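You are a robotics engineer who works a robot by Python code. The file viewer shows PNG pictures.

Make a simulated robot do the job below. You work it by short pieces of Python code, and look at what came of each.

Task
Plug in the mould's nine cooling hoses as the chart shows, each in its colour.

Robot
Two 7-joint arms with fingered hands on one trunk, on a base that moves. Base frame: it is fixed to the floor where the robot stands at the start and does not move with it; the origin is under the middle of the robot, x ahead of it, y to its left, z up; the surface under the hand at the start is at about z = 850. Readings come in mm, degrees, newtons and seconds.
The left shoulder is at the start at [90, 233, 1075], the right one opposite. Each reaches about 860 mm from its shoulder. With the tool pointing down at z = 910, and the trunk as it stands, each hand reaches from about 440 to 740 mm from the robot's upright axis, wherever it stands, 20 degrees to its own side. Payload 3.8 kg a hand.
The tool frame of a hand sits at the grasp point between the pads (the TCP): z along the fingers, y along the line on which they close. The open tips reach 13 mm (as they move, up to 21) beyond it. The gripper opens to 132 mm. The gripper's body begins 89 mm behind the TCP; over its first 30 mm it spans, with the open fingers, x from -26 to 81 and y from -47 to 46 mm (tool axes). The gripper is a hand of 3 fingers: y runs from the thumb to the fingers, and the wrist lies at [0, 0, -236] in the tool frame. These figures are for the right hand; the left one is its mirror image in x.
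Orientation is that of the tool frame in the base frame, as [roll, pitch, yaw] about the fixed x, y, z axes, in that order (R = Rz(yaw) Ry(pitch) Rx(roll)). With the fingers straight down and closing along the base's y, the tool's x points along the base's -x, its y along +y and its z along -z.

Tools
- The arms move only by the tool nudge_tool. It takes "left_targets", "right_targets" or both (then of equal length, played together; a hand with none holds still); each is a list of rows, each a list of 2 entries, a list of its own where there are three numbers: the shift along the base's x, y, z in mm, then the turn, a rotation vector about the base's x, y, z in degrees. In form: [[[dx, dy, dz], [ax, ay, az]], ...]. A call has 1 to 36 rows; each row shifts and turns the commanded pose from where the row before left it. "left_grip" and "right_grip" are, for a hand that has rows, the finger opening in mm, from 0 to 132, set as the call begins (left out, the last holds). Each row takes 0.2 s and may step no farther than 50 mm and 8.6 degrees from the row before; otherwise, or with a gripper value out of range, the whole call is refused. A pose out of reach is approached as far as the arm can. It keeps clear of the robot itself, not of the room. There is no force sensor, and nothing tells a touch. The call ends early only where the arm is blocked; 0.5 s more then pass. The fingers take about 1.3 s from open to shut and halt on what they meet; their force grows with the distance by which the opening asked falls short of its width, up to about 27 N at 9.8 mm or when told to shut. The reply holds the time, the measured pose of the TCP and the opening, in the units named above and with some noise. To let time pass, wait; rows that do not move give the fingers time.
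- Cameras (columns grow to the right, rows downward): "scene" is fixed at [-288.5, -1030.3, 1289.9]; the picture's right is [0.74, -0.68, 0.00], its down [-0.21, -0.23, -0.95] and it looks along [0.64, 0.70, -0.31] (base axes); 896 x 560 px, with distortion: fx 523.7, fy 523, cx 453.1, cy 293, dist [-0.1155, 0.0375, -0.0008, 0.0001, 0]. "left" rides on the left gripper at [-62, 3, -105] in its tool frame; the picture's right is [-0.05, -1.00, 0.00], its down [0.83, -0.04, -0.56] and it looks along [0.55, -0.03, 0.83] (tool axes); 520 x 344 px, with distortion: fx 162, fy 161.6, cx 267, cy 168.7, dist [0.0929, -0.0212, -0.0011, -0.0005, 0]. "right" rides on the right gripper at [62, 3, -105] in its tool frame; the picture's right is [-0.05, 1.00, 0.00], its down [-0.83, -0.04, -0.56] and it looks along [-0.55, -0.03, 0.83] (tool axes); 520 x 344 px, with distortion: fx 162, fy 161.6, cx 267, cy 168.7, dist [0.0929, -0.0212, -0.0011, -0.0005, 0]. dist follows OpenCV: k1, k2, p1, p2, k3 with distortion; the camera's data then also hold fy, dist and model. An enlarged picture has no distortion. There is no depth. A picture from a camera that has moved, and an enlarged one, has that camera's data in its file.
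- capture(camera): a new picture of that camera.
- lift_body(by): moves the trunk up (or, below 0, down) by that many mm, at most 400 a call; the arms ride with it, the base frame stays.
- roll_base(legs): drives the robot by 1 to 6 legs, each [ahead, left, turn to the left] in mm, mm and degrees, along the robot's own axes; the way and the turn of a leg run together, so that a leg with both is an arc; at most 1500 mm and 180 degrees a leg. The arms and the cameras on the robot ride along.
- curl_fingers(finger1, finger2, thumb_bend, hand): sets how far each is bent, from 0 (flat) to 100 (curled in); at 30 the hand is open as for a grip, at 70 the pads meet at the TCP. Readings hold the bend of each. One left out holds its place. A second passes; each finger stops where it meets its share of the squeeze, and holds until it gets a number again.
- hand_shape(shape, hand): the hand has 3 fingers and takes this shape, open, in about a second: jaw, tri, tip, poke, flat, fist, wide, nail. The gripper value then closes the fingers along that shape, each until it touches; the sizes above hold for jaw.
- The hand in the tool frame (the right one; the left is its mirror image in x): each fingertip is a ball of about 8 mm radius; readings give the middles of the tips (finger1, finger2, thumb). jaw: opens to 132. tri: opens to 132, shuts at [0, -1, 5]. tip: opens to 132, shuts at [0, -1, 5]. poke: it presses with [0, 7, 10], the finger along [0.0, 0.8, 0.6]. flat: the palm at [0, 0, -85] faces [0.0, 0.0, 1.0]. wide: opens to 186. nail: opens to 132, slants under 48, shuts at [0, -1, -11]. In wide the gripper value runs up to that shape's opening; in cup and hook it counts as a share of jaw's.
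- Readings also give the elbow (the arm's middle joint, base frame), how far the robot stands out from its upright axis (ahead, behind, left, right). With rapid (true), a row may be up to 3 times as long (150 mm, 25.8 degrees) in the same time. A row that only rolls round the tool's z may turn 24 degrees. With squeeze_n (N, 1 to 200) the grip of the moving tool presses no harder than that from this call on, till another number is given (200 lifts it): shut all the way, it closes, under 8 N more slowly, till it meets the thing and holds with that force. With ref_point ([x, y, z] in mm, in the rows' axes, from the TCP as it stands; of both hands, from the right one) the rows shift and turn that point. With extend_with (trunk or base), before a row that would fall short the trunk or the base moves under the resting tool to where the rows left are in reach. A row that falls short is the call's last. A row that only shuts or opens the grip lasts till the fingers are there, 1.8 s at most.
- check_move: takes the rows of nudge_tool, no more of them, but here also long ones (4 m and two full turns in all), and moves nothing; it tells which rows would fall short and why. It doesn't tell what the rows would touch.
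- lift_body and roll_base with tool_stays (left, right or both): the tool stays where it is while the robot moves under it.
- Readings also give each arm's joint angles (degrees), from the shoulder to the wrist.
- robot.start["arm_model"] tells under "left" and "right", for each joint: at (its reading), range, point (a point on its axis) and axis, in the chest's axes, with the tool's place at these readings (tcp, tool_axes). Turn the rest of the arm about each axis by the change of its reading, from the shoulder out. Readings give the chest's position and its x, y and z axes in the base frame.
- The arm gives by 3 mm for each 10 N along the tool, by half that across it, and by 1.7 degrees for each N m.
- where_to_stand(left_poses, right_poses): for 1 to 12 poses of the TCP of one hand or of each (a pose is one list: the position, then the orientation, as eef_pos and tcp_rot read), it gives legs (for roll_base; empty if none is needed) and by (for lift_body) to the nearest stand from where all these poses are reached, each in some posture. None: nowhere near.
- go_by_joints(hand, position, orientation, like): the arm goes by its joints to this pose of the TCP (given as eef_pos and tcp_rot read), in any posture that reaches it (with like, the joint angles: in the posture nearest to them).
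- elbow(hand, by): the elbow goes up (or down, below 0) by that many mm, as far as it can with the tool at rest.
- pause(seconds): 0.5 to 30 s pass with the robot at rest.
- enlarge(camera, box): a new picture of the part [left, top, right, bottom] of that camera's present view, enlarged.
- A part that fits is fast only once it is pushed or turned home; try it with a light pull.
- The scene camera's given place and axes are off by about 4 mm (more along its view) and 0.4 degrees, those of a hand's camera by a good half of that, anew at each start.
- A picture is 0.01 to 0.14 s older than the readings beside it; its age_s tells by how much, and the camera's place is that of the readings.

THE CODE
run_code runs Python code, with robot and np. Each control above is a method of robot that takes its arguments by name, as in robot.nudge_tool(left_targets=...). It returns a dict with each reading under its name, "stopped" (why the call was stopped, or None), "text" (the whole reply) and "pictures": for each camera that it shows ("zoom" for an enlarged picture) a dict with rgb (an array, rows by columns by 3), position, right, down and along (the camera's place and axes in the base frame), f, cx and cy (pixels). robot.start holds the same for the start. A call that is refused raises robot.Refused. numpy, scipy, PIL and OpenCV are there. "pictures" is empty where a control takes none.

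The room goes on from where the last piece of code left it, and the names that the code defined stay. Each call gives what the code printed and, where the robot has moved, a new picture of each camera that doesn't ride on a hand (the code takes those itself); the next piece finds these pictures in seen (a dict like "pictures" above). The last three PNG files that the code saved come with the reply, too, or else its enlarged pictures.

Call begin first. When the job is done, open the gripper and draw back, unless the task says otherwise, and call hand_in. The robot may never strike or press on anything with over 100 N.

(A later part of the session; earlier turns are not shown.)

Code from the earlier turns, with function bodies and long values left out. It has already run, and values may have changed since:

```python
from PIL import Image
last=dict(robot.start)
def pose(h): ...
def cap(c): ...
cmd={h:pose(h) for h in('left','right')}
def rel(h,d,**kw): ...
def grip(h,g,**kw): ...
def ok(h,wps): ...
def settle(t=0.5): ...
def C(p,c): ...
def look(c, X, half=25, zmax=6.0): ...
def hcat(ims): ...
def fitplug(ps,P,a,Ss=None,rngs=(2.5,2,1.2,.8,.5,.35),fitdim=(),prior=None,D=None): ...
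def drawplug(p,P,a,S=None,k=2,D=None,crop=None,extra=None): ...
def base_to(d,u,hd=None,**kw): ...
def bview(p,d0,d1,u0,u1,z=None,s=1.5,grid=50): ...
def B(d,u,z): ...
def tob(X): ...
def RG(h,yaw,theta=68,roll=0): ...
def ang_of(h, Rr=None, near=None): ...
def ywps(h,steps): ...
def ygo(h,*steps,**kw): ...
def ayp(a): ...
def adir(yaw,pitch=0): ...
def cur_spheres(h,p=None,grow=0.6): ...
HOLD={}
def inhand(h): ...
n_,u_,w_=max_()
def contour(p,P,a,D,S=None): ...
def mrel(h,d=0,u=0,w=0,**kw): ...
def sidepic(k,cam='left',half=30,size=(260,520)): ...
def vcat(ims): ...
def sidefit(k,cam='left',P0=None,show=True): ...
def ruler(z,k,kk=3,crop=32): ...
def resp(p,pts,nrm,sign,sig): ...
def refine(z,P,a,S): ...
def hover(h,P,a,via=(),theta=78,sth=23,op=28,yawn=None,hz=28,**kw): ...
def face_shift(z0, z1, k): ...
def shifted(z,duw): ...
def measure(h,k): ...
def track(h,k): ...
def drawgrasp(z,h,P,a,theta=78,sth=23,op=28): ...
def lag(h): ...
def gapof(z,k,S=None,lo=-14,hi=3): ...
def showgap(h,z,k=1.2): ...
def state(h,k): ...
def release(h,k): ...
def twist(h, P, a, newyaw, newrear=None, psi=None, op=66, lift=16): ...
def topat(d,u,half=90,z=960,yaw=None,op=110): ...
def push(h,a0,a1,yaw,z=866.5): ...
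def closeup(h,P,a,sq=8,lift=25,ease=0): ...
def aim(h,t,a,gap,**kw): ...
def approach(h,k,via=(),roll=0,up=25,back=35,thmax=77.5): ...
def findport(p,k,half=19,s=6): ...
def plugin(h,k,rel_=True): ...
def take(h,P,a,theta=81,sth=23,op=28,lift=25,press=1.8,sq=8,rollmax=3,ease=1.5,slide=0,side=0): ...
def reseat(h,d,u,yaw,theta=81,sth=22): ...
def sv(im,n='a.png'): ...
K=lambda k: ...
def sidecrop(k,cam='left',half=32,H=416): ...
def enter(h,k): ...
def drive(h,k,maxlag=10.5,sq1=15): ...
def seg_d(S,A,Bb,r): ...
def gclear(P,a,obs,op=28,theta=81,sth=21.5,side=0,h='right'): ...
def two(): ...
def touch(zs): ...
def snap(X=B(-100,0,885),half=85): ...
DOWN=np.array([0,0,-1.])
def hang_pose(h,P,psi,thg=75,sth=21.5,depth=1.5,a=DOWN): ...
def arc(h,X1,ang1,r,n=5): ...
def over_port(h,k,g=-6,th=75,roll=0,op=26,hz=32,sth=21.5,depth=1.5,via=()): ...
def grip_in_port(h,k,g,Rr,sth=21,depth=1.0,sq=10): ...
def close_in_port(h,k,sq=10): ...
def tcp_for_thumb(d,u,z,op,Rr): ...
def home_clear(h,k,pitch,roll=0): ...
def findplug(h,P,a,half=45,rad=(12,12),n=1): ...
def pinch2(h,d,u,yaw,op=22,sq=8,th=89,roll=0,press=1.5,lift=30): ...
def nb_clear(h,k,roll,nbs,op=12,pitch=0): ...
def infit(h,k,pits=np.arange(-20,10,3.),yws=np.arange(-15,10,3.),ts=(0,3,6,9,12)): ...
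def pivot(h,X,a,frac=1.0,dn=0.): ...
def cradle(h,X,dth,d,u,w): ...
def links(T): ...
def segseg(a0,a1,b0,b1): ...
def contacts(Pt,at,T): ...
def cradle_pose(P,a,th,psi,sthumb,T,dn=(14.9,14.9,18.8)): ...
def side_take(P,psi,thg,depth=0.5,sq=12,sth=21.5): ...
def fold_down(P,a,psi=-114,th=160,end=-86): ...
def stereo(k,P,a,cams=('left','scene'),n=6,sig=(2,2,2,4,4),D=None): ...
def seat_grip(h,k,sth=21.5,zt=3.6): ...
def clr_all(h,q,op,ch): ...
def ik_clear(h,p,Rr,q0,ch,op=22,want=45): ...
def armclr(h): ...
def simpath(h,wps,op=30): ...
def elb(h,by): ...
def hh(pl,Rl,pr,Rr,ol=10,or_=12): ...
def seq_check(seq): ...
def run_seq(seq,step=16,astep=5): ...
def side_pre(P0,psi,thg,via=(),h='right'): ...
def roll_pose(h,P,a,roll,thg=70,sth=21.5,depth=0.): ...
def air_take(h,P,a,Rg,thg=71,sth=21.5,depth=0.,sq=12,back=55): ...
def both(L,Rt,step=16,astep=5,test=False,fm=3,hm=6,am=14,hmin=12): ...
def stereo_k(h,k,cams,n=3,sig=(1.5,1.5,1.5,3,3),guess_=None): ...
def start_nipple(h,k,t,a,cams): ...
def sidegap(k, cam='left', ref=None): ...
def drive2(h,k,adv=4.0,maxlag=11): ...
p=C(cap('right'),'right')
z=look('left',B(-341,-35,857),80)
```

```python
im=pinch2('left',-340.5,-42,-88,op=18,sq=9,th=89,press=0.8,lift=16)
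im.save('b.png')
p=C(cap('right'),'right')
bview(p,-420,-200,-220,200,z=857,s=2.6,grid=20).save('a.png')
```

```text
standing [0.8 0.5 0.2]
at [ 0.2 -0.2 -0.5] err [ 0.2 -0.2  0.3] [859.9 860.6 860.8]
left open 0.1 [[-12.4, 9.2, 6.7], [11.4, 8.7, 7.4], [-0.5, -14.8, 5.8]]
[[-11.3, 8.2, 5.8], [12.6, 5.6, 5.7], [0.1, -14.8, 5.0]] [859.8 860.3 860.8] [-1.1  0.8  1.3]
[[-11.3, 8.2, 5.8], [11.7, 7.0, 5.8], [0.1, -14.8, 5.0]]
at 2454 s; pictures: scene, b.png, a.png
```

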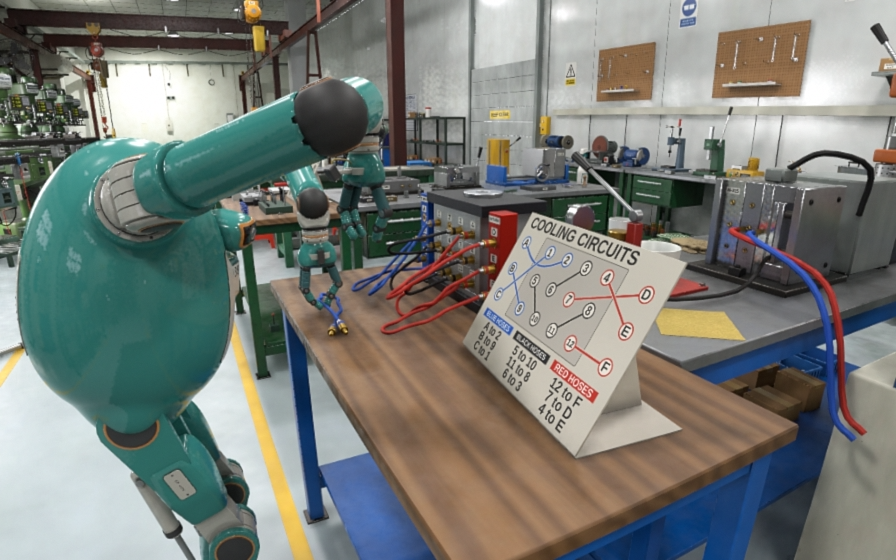

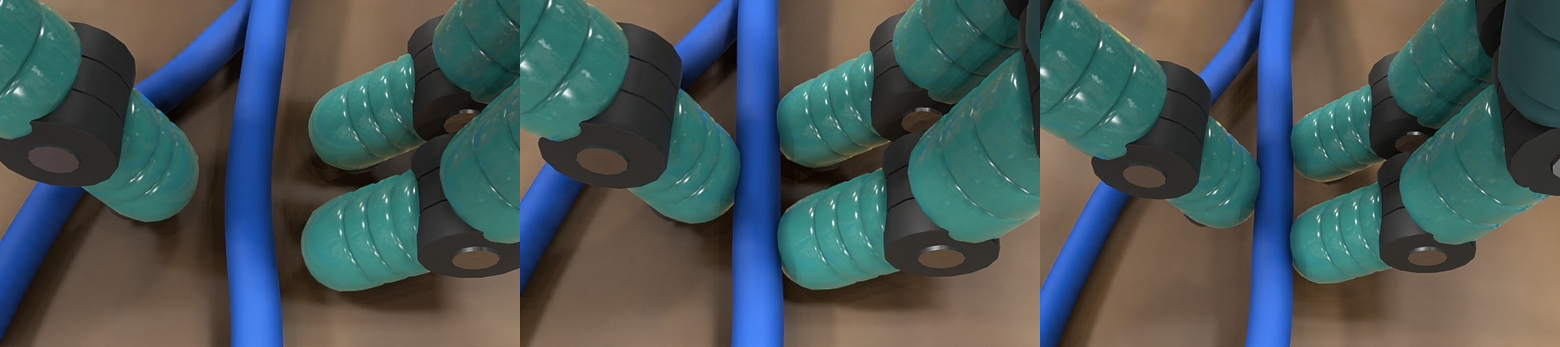

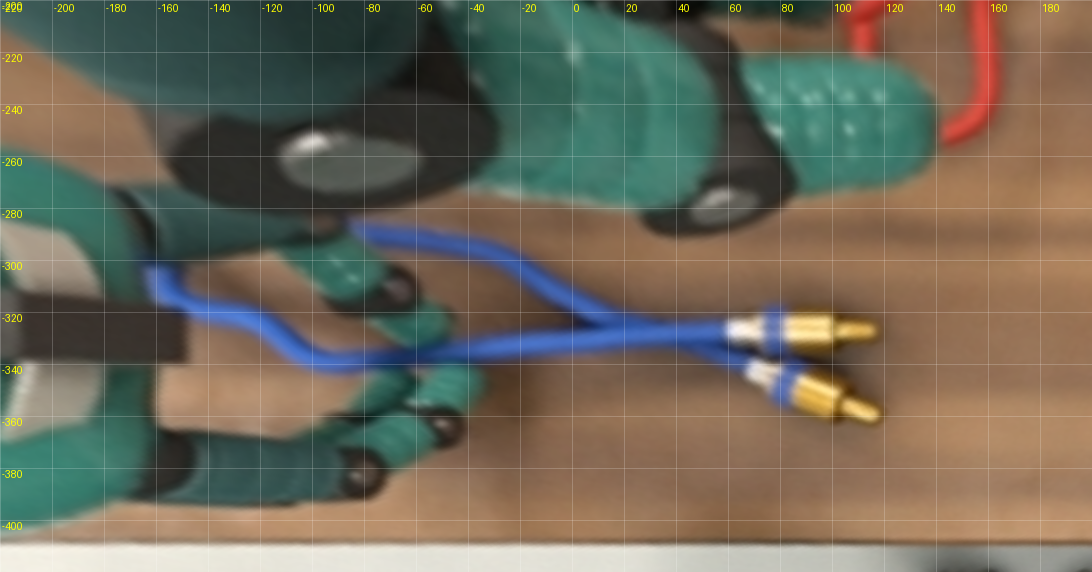

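```python
grip('right',110)
p0=cmd['left'][0]
print(ygo('left',(p0+45*n_+(B(0,-15,0)-B(0,0,0)),(-84,89)),step=10,astep=3,quiet=True)); settle()
p=C(cap('right'),'right')
bview(p,-420,-200,-220,200,z=857,s=2.6,grid=20).save('a.png')
pl=C(cap('left'),'left'); bview(pl,-420,-200,-220,200,z=857,s=2.6,grid=20).save('b.png'); print(last['left_fingertips'])
```

```text
right open 109.1 [[11.5, 62.1, 5.8], [-11.9, 61.9, 6.4], [0.5, -63.3, 3.7]]
True
[[-11.3, 8.2, 5.8], [11.7, 7.0, 5.8], [0.1, -14.8, 5.0]]
at 2461 s; pictures: scene, a.png, b.png
```

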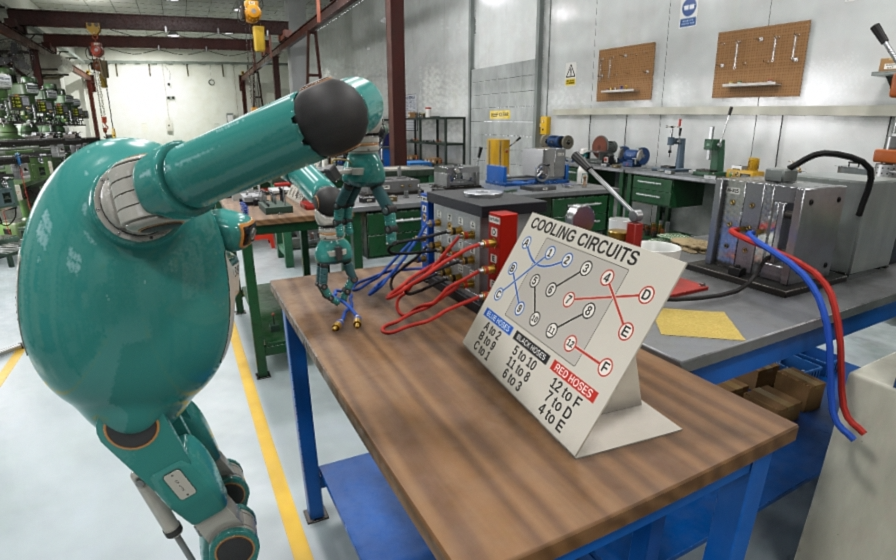

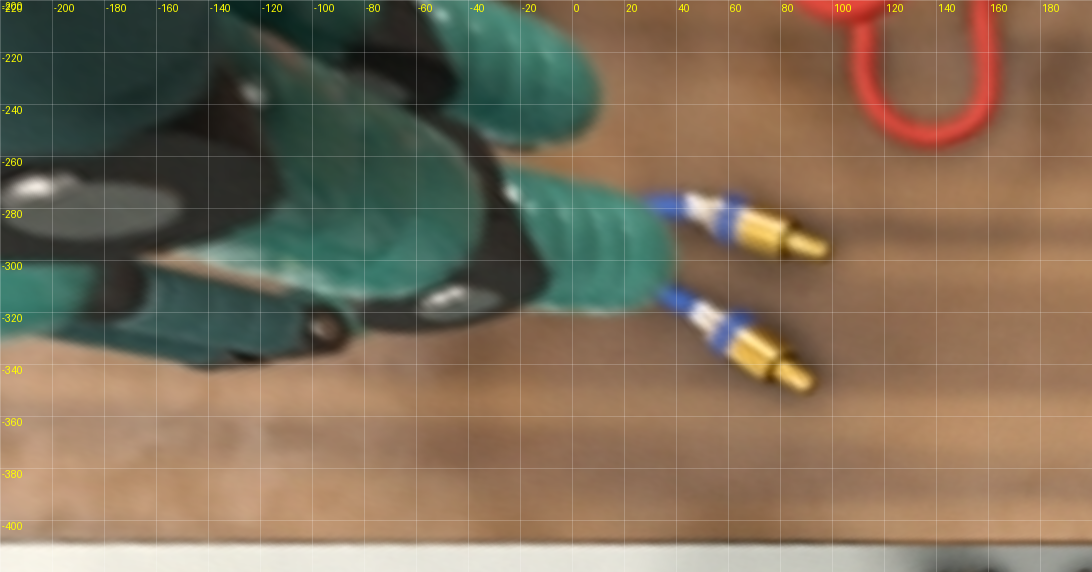

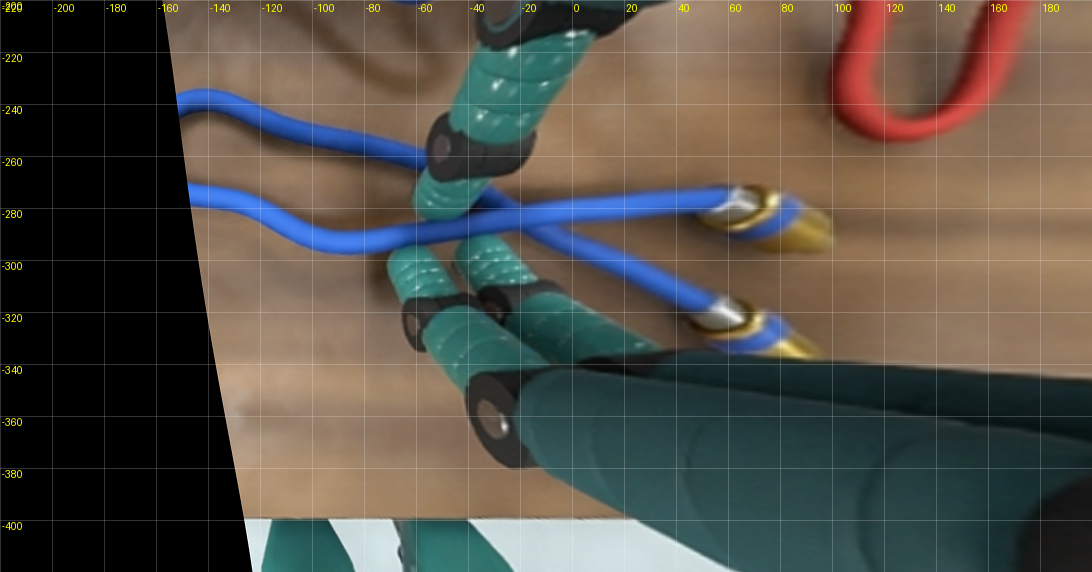

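```python
print(ygo('right',(B(-310,330,1090),(10,90)),grip=34,quiet=True))
base_to(-700,-100,tool_stays='left')
print(tob(pose('left')[0]),ang_of('left'),tob(pose('right')[0]),last['left_fingertips'],last['left_joint angles'])
print(ygo('left',(B(-290,-65,915),(-90,85)),step=10,astep=3,quiet=True)); settle()
print(last['left_fingertips'])
z=look('scene',B(-290,-20,890),130); Image.fromarray(z['rgb']).save('a.png')
pl=C(cap('left'),'left'); Image.fromarray(pl['rgb']).rotate(180).resize((1040,688)).save('b.png')
```

```text
True
base [-695.8  -99.3] -14.8 [458.0, 280.0, 321.0, 587.0]
[-296.5  -56.2  880.1] [-83.7  88.9   0.2] [-326.2  198.3 1090.5] [[-11.3, 8.2, 5.8], [11.7, 7.0, 5.8], [0.1, -14.8, 5.0]] [96.3, 27.2, -86.3, 95.0, 88.5, -75.4, -86.2]
True
[[-11.9, 6.4, 5.2], [11.7, 7.0, 5.8], [0.1, -14.8, 5.0]]
at 2468 s; pictures: scene, a.png, b.png
```

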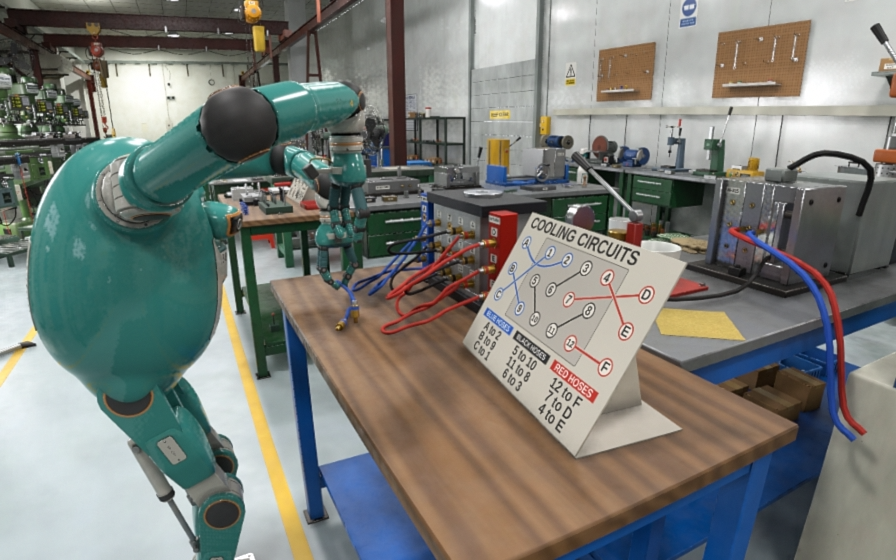

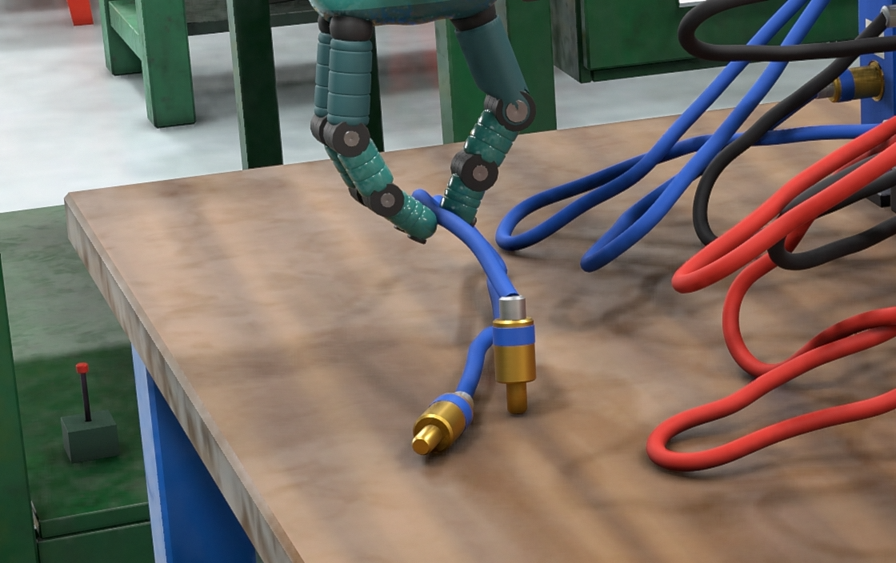

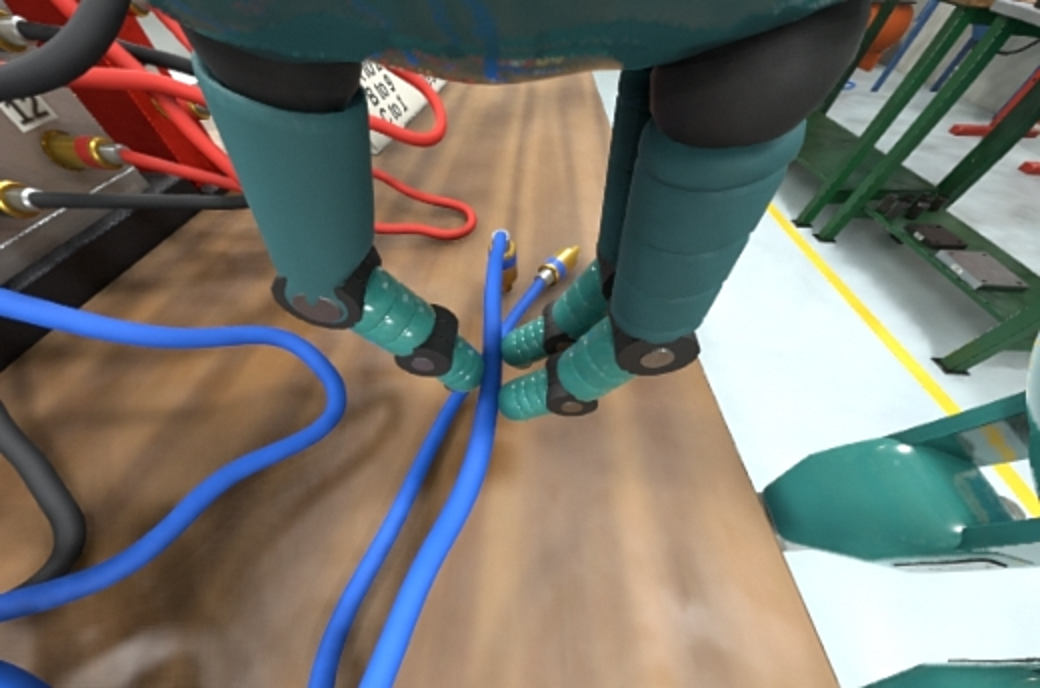

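```python
print(ygo('left',(B(-283,-85,982),(-93,82)),step=10,astep=3,quiet=True)); settle(0.8)
print(last['left_fingertips'])
P0=pose('left')[0]+98*adir(-93)-[0,0,50]
print(tob(P0))
Ps,as_,ims_,scs=findplug('scene',P0,DOWN,half=60,rad=(20,20)) if False else (None,)*4
z=look('scene',P0,110); S=cur_spheres('left')
drawplug(z,P0,DOWN,S,k=1.0).save('a.png')
z2=look('left',P0,70); drawplug(z2,P0,DOWN,S,k=1.3).rotate(180).save('b.png')
```

```text
True
[[-11.9, 6.4, 5.2], [11.7, 7.0, 5.8], [-0.3, -14.1, 4.8]]
[-287.8   14.1  932.3]
at 2473 s; pictures: scene, a.png, b.png
```

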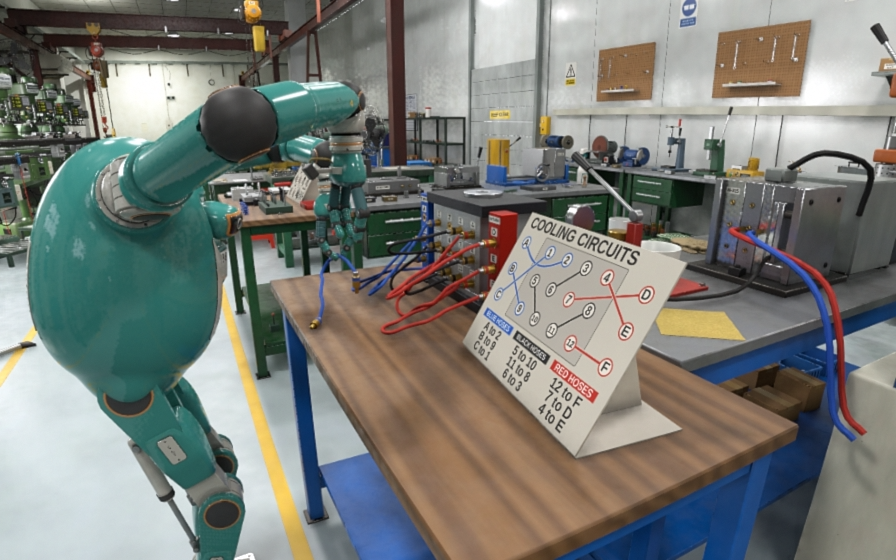

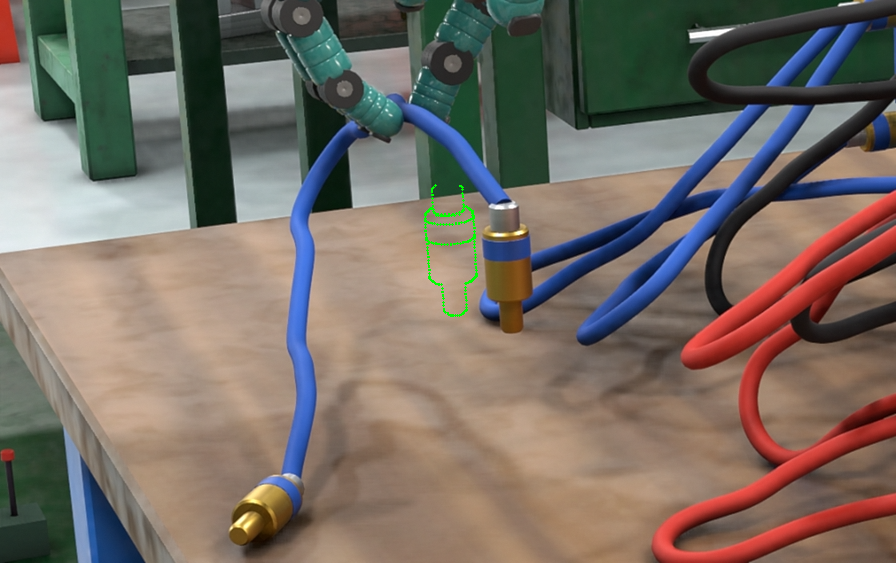

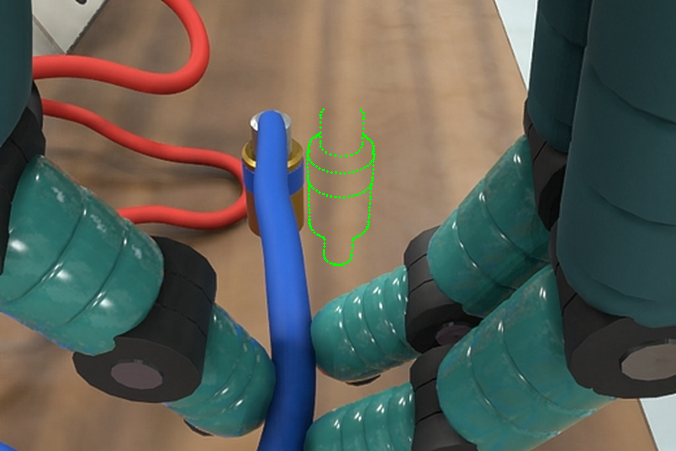

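```python
P0=P0+18*n_-[0,0,6]
Sall=np.vstack([cur_spheres('left'),cur_spheres('right')])
P1_,a1_=fitplug([z,z2],P0,DOWN,Ss=[Sall,Sall],rngs=(5,4,3,2,1.2,.8,.5,.35)); print(tob(P1_),a1_)
if np.linalg.norm(P1_-P0)<10: P0=P1_
r=side_pre(P0,-114,70,via=[(B(-330,215,1040),(-60,105)),(B(-320,190,1000),(-114,130))],h='right')
if r is not None:
    P,a,im,sc=r; im.save('a.png')
z=look('scene',B(-300,0,920),140); Image.fromarray(z['rgb']).save('b.png')
```

```text
[-268.3   23.2  925.2] [-0. -0. -1.]
right [274.6 -89.6 974.4] [179.8 -70.2  51. ] e [-1.9 -0.8  1.1] [ 0.1 -0.2 -0.3] open 34.0 q [24.8, 90.1, -39.5, 123.4, 164.9, -21.3, -6.8]
plug [-270.2   21.4  922.6] [-0.  -0.1 -1. ] [0.268, 0.268, 0.268, 0.268]
at 2481 s; pictures: scene, a.png, b.png
```

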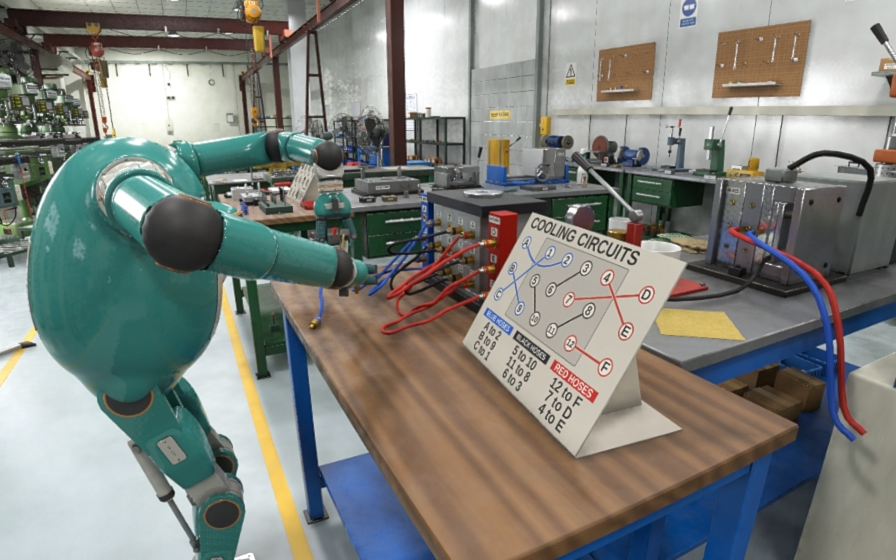

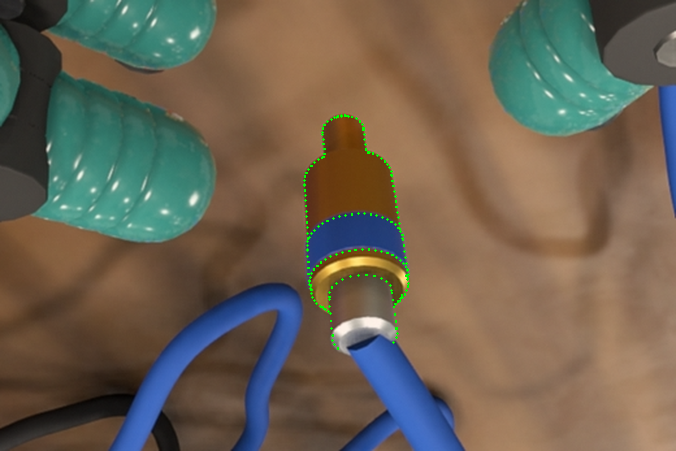

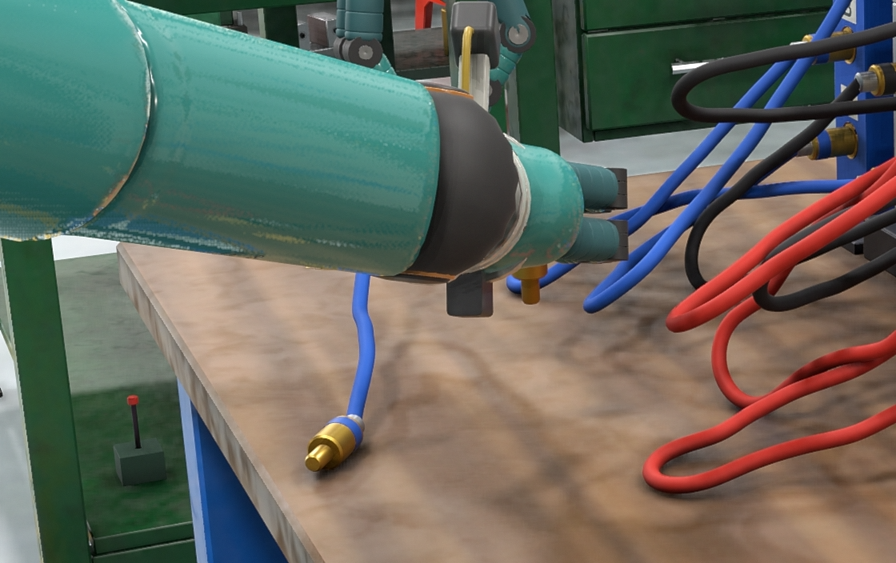

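```python
im=side_take(P,-114,70,depth=0.2,sq=12,h='right')
im.save('a.png'); print(HOLD['right'],last['right_opening'])
```

```text
plug [-270.9   22.   924.3] [108.2 -89.5] scores [0.242, 0.241, 0.241]
plug [-270.7   22.9  923.9] [-99.8 -89.2] scores [0.24, 0.24]
 off [-1.1  1.5  8.9]
plug [-271.5   23.1  923.4] [-95.6 -89.1] scores [0.249, 0.249]
 off [-2.6 -1.6 -0.5]
plug [-270.2   22.8  924.1] [-95.  -89.3] scores [0.248, 0.248]
 off [1.3 1.5 1.6]
plug [-270.    24.2  923.4] [-102.4  -89. ] scores [0.244, 0.062]
 off [-1.3  0.5 -0.7]
plug [-269.9   24.1  923.4] [-98.9 -89. ] scores [0.244, 0.244]
 off [-1.2  0.6 -0.4]
in hand P [-23.    0.4  13.2] theta 71.2 side 0.2 s [35.5 13.4 24.3] rad [22.1 23.5 25.1] lat [-9.7  8.8  1.6]
right open 11.9 [[12.1, 13.5, 4.5], [-11.8, 14.9, 5.3], [0.1, -12.8, 4.1]]
11.5 [[11.7, 12.0, 4.7], [-12.6, 13.9, 5.2], [0.1, -12.8, 4.1]] [39.2, 78.2, -53.3, 120.8, 141.6, -13.9, 13.8]
plug [-268.3   21.4  922.9] [138.6 -87.6] scores [0.246, 0.246, 0.243]
in hand P [-21.5  -0.   15.8] theta 69.5 side -2.3 s [35.4 12.6 23.8] rad [10.7 15.1 14.2] lat [-6.6 27.  13.9]
(array([-21.5,  -0. ,  15.8]), array([-0.9, -0. ,  0.4])) 11.5
at 2493 s; pictures: scene, a.png
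```

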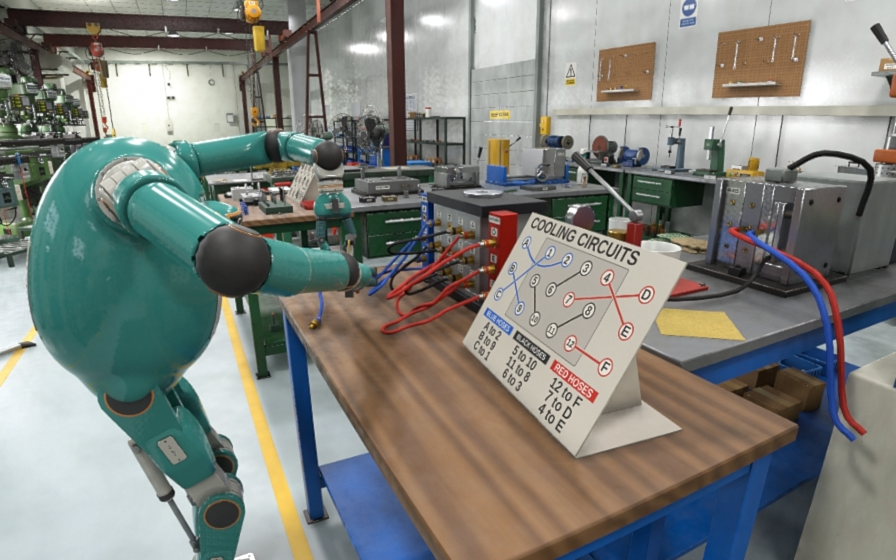

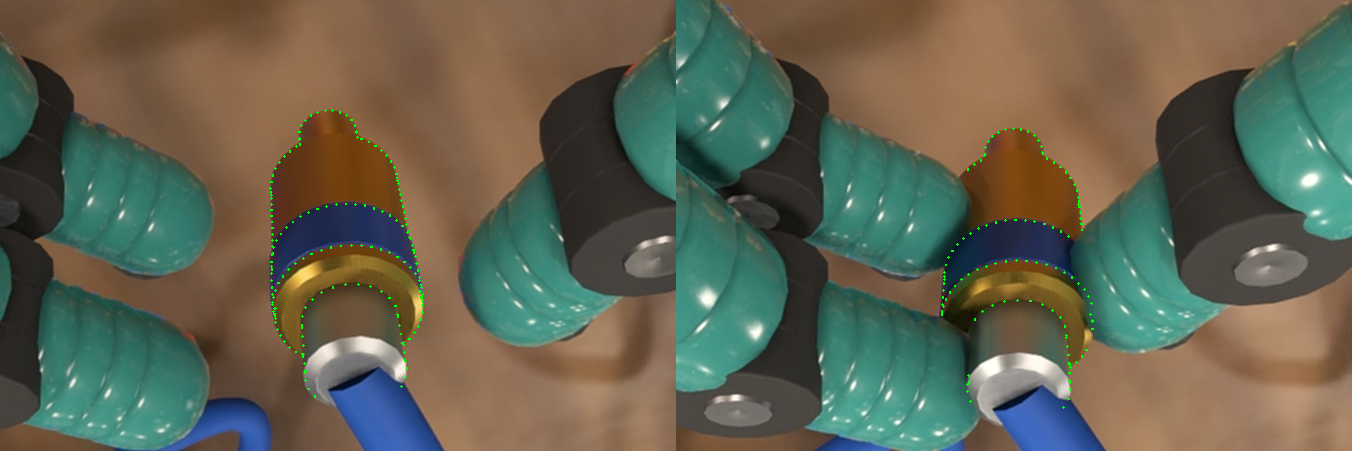

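```python
grip('left',20,squeeze_n=200); grip('left',45); settle()
rel('left',-cmd['left'][1][:,2]*60,step=15,quiet=True)
print(ygo('left',(B(-330,-260,1110),(-65,72)),quiet=True))
ims=[inhand('right')]
pr=tob(pose('right')[0]); print(pr)
print(ygo('right',(B(-280,15,975),(-95,125)),(B(-275,0,1010),(-60,90)),(B(-270,-15,1050),(-30,75)),step=14,astep=5,quiet=True)); settle()
print(last['right_opening'],last['right_joint angles'])
ims.append(inhand('right')); hcat(ims).save('a.png')
z=look('scene',B(-260,-60,940),170); Image.fromarray(z['rgb']).save('b.png')
```

```text
left open 19.4 [[-12.7, 18.6, 5.0], [12.2, 17.8, 5.5], [0.1, -18.6, 3.9]]
left open 42.9 [[-12.4, 30.1, 5.8], [12.0, 30.2, 5.7], [-0.4, -31.2, 5.4]]
True
plug [-268.4   21.5  922.9] [127.4 -87.2] scores [0.242, 0.242, 0.242]
in hand P [-21.3  -0.1  15.8] theta 69.0 side -2.5 s [35.2 12.5 23.5] rad [10.7 15.  14.1] lat [-8.2 26.6 13.1]
[-271.5   28.6  948.2]
True
11.4 [115.8, 49.8, -87.1, 112.2, 96.8, -85.3, 25.1]
plug [-250.9   -1.6 1038.4] [-32.   -6.3] scores [0.267, 0.263, 0.263]
in hand P [-20.7  -1.9  18.4] theta 68.7 side -2.0 s [35.6 12.9 24.2] rad [12.7 18.  13.1] lat [ 4.4 31.2 26.1]
at 2504 s; pictures: scene, a.png, b.png
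```

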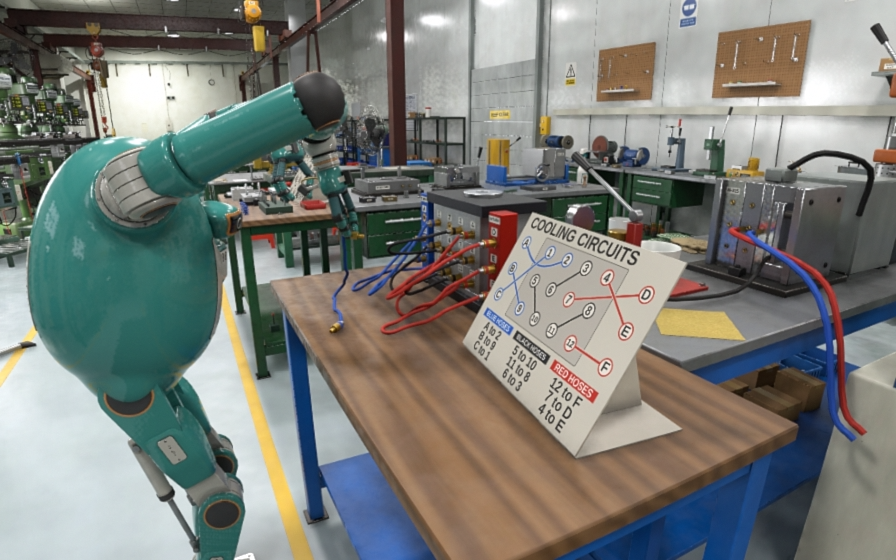

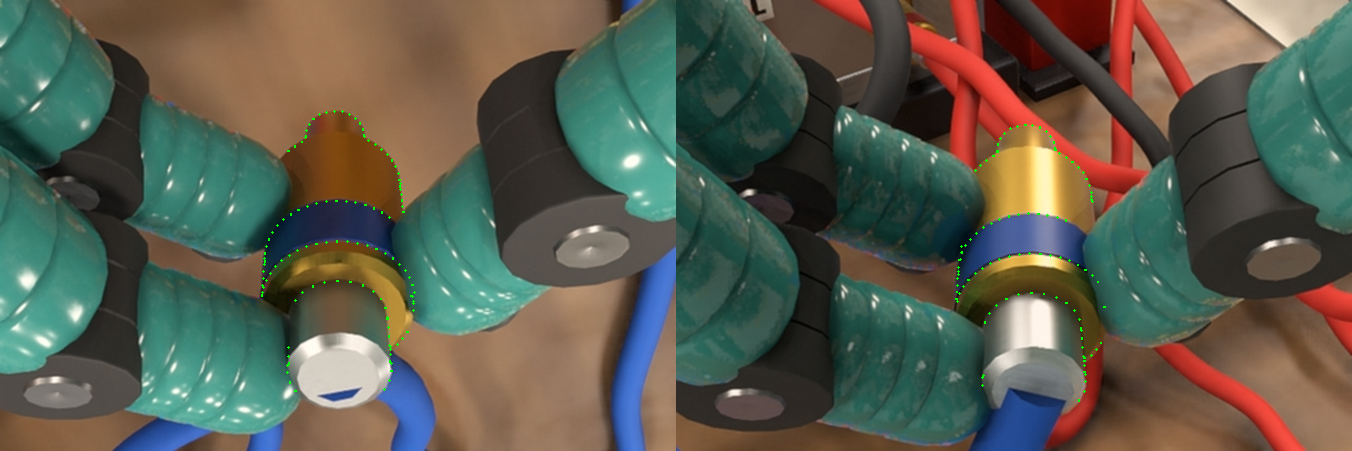

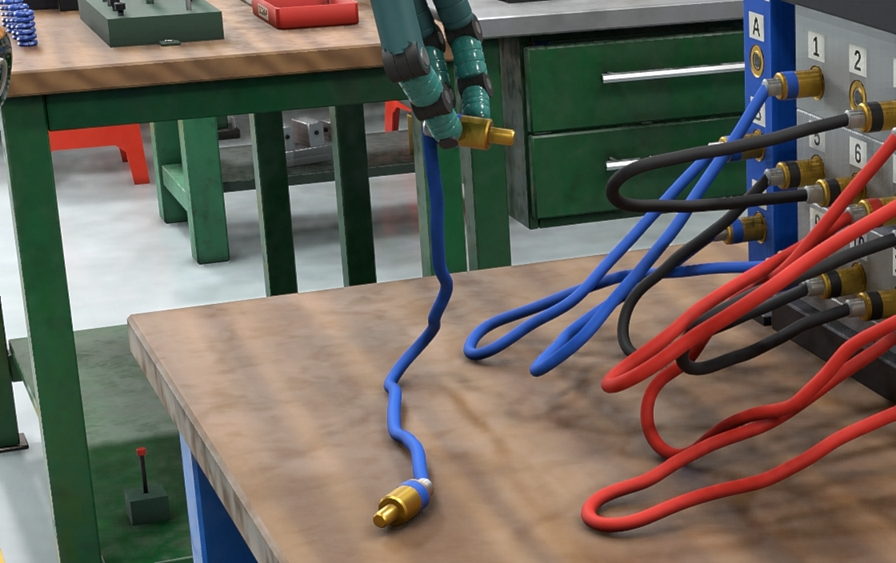

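```python
print(ygo('right',(B(-275,-35,1075),(-10,70)),step=14,astep=5,quiet=True))
base_to(-650,-110)
print(tob(pose('right')[0]),tob(pose('left')[0]),last['right_opening'])
for roll in (-10,0,10):
    print(roll,nb_clear('right','2',roll,['1','3','6'],14),nb_clear('right','2',roll,['1','3','6'],27))
im=approach('right','2',via=[],thmax=70,up=20)
if im is not None: im.save('a.png')
z=look('scene',B(-200,-60,960),170); Image.fromarray(z['rgb']).save('b.png')
```

```text
True
base [-646.7 -106.5] -14.9 [444.0, 280.0, 558.0, 405.0]
[-231.4  -46.5 1075.5] [-285.2 -270.4 1112.1] 11.4
-10 {'1': array([13.1, 15.8]), '3': array([24.7, 30. ]), '6': array([43.6, 47.6])} {'1': array([ 8.5, 10.7]), '3': array([21.1, 26.5]), '6': array([44.5, 48.5])}
0 {'1': array([18.3, 20.2]), '3': array([18.8, 24.2]), '6': array([46.2, 50.3])} {'1': array([14.2, 15.7]), '3': array([14.4, 20.1]), '6': array([48.2, 52.2])}
10 {'1': array([23.2, 25.4]), '3': array([13.4, 19. ]), '6': array([47.3, 52.5])} {'1': array([19.8, 21.7]), '3': array([ 8.4, 14.3]), '6': array([48. , 53.2])}
q [108.1, 45.8, -85.3, 85.9, 87.3, -74.3, -27.4] 11.4 pitch 0.0
tip [-25.4   0.4   0.6] ang [-0.5 -0.2] port off [0.4 0.6] score 0.265 theta 68.4 s [35.9 13.3 24.3]
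tip [-21.5  -0.4   0.2] ang [ 0.1 -0.2] port off [ 0.7 -0.6] score 0.237 theta 68.3 s [35.7 13.  24.1]
at 2511 s; pictures: scene, a.png, b.png
```

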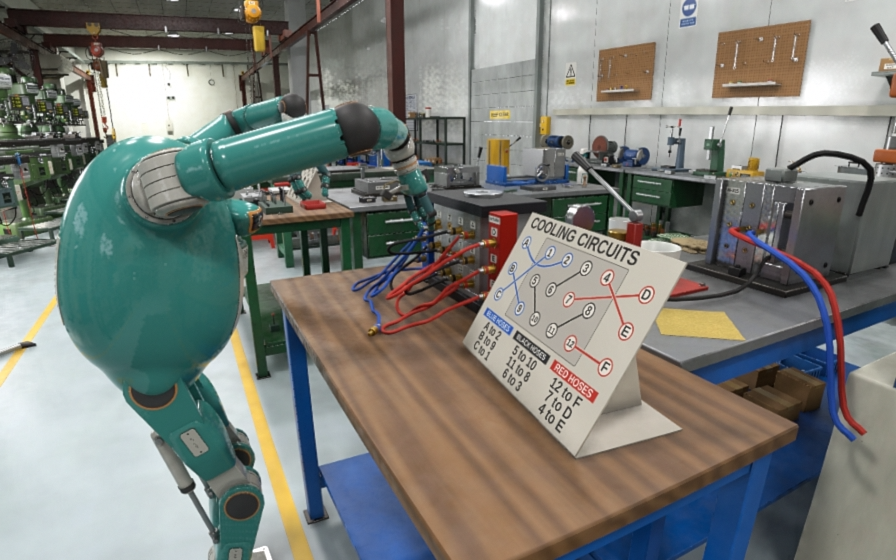

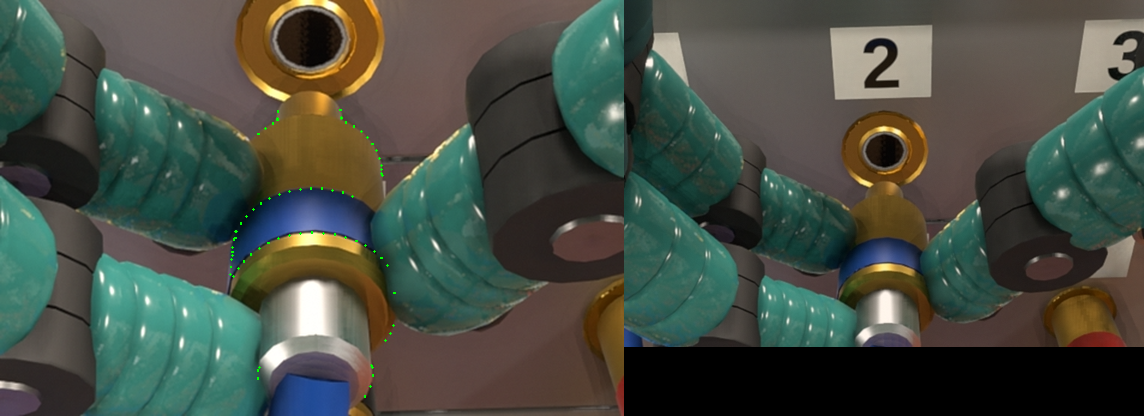

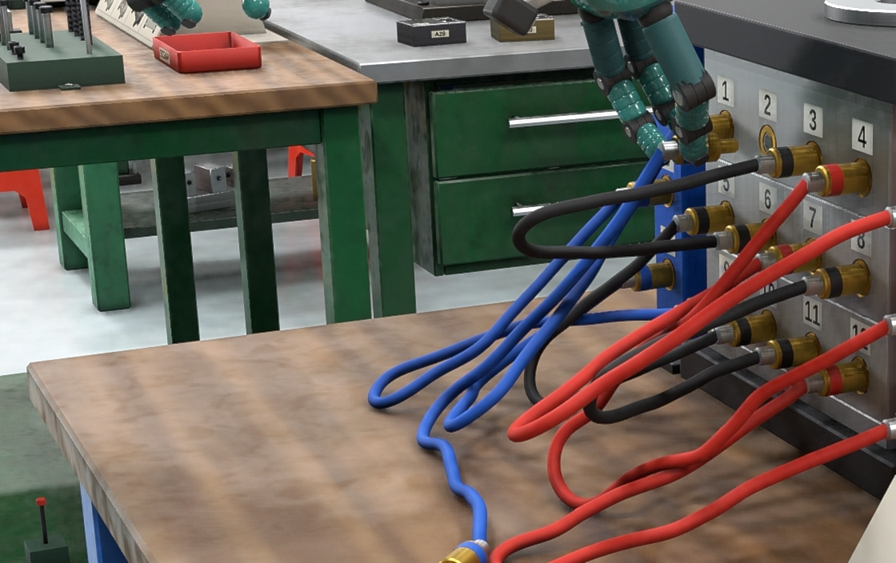

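```python
im=plugin('right','2'); im.save('a.png')
sidecrop('2','scene',half=40).save('b.png')
```

```text
track tip [-3.8 -0.7 -0. ] ang [ 0.2 -0. ] match 0.93
track tip [ 8.4 -0.7 -0.9] ang [ 0.2 -0.2] match 0.82
  gap -5.7 tilt [-1.   2.1] 0.239 lag [-0.2 -1.8  1.4] open 11.4
track tip [ 8.8 -0.4 -0.3] ang [ 0.1 -0.2] match 0.75
  gap -5.4 tilt [0.6 0.7] 0.247 lag [ 2.4 -2.3  0.9] open 11.4
right open 11.5 [[11.7, 12.0, 4.7], [-12.6, 13.9, 5.2], [0.1, -12.8, 4.1]]
track tip [10.5 -1.1 -0.8] ang [ 0.1 -0.3] match 0.72
  gap -3.1 tilt [-1.9  2.1] 0.228 lag [ 3.9 -0.4  1.6] open 12.0
track tip [10.7 -1.  -0.4] ang [ 0.3 -0.3] match 0.72
  gap -4.0 tilt [-1.2  0.7] 0.243 lag [ 4.8 -0.8  0.5] open 12.1
right open 12.4 [[11.7, 12.0, 4.7], [-12.4, 14.2, 3.5], [-0.1, -11.7, 3.4]]
track tip [11.6 -0.9 -0.6] ang [ 0.3 -0.3] match 0.72
  gap -3.3 tilt [-0.8  0.2] 0.236 lag [ 5.5 -0.6  2.2] open 12.6
track tip [16.1 -0.6 -1.1] ang [ 0.3 -0.4] match 0.75
  gap 1.1 tilt [-1.8 -0.1] 0.235 lag [ 5.4 -0.3  0.9] open 12.6
track tip [16.8 -0.6 -1. ] ang [ 0.4 -0.4] match 0.73
  gap 1.6 tilt [-1.7  0.3] 0.23 lag [6.8 1.1 0.2] open 12.6
track tip [14.3  0.7  0.5] ang [0.  0.3] match 0.73
  gap 0.6 tilt [0.8 0.8] 0.223 lag [-2.8 -1.1  2.5] open 11.1
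pull: moved [-1.2  1.  -1.3]
right open 27.9 [[11.6, 21.7, 4.8], [-12.0, 22.5, 4.9], [-0.2, -23.3, 4.5]]
SEATED gap 1.1 [0.1 2.9] 0.24 match 0.87
at 2523 s; pictures: scene, a.png, b.png
```

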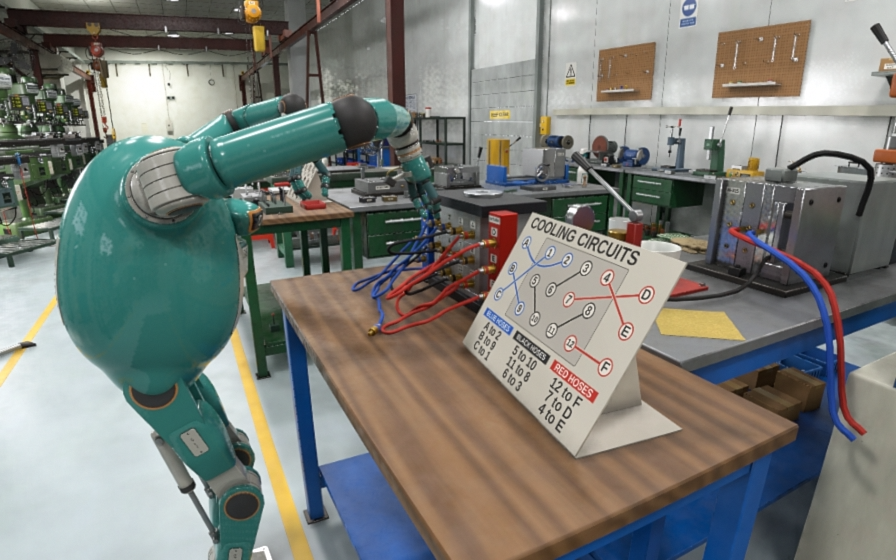

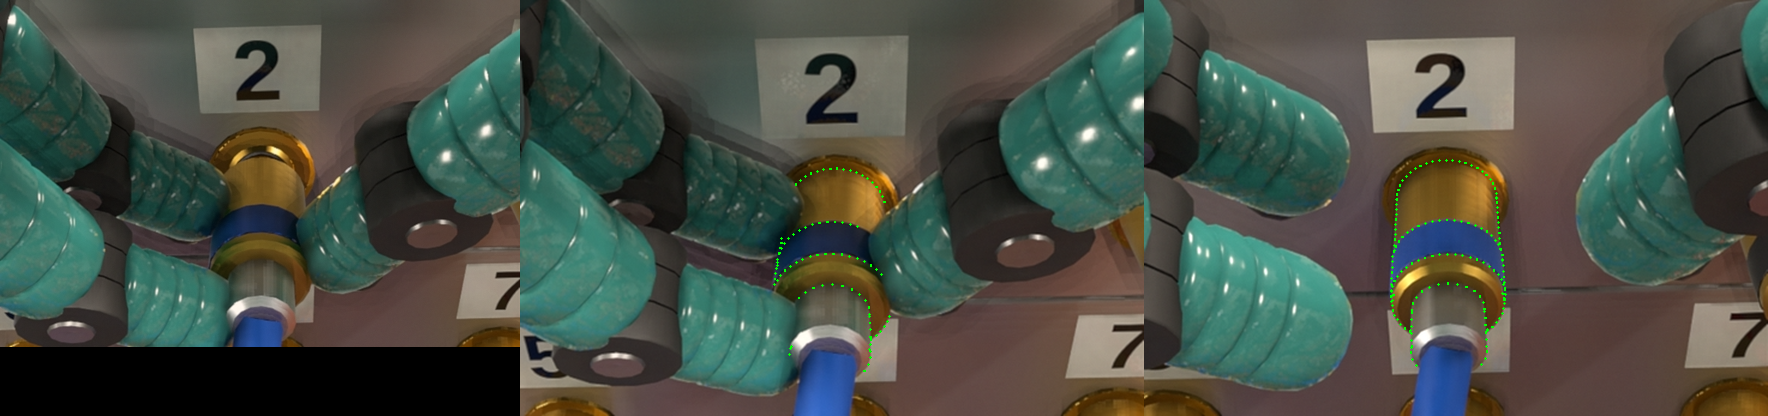

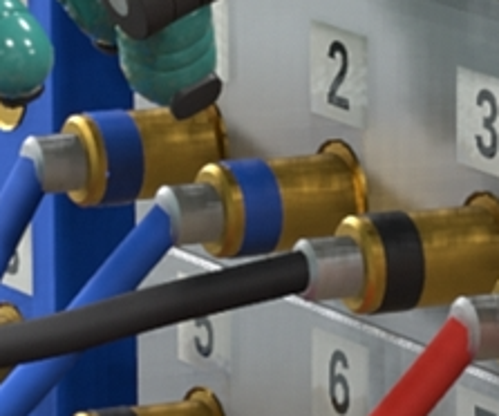

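```python
rel('right',-cmd['right'][1][:,2]*45-10*n_,step=15,quiet=True)
print(ygo('right',(B(-230,20,1100),(0,90)),(B(-245,20,1040),(-5,105)),quiet=True)); grip('right',110); settle()
p=C(cap('right'),'right'); pA=p
bview(p,-400,-140,-220,200,z=857,s=2.6,grid=20).save('a.png')
Image.fromarray(p['rgb']).rotate(180).resize((1040,688)).save('b.png')
z=look('scene',B(-220,-20,920),170); Image.fromarray(z['rgb']).save('c.png')
```

```text
True
right open 110.1 [[11.6, 61.7, 6.0], [-11.1, 62.1, 6.5], [-0.4, -63.9, 4.5]]
at 2528 s; pictures: scene, a.png, b.png, c.png
```

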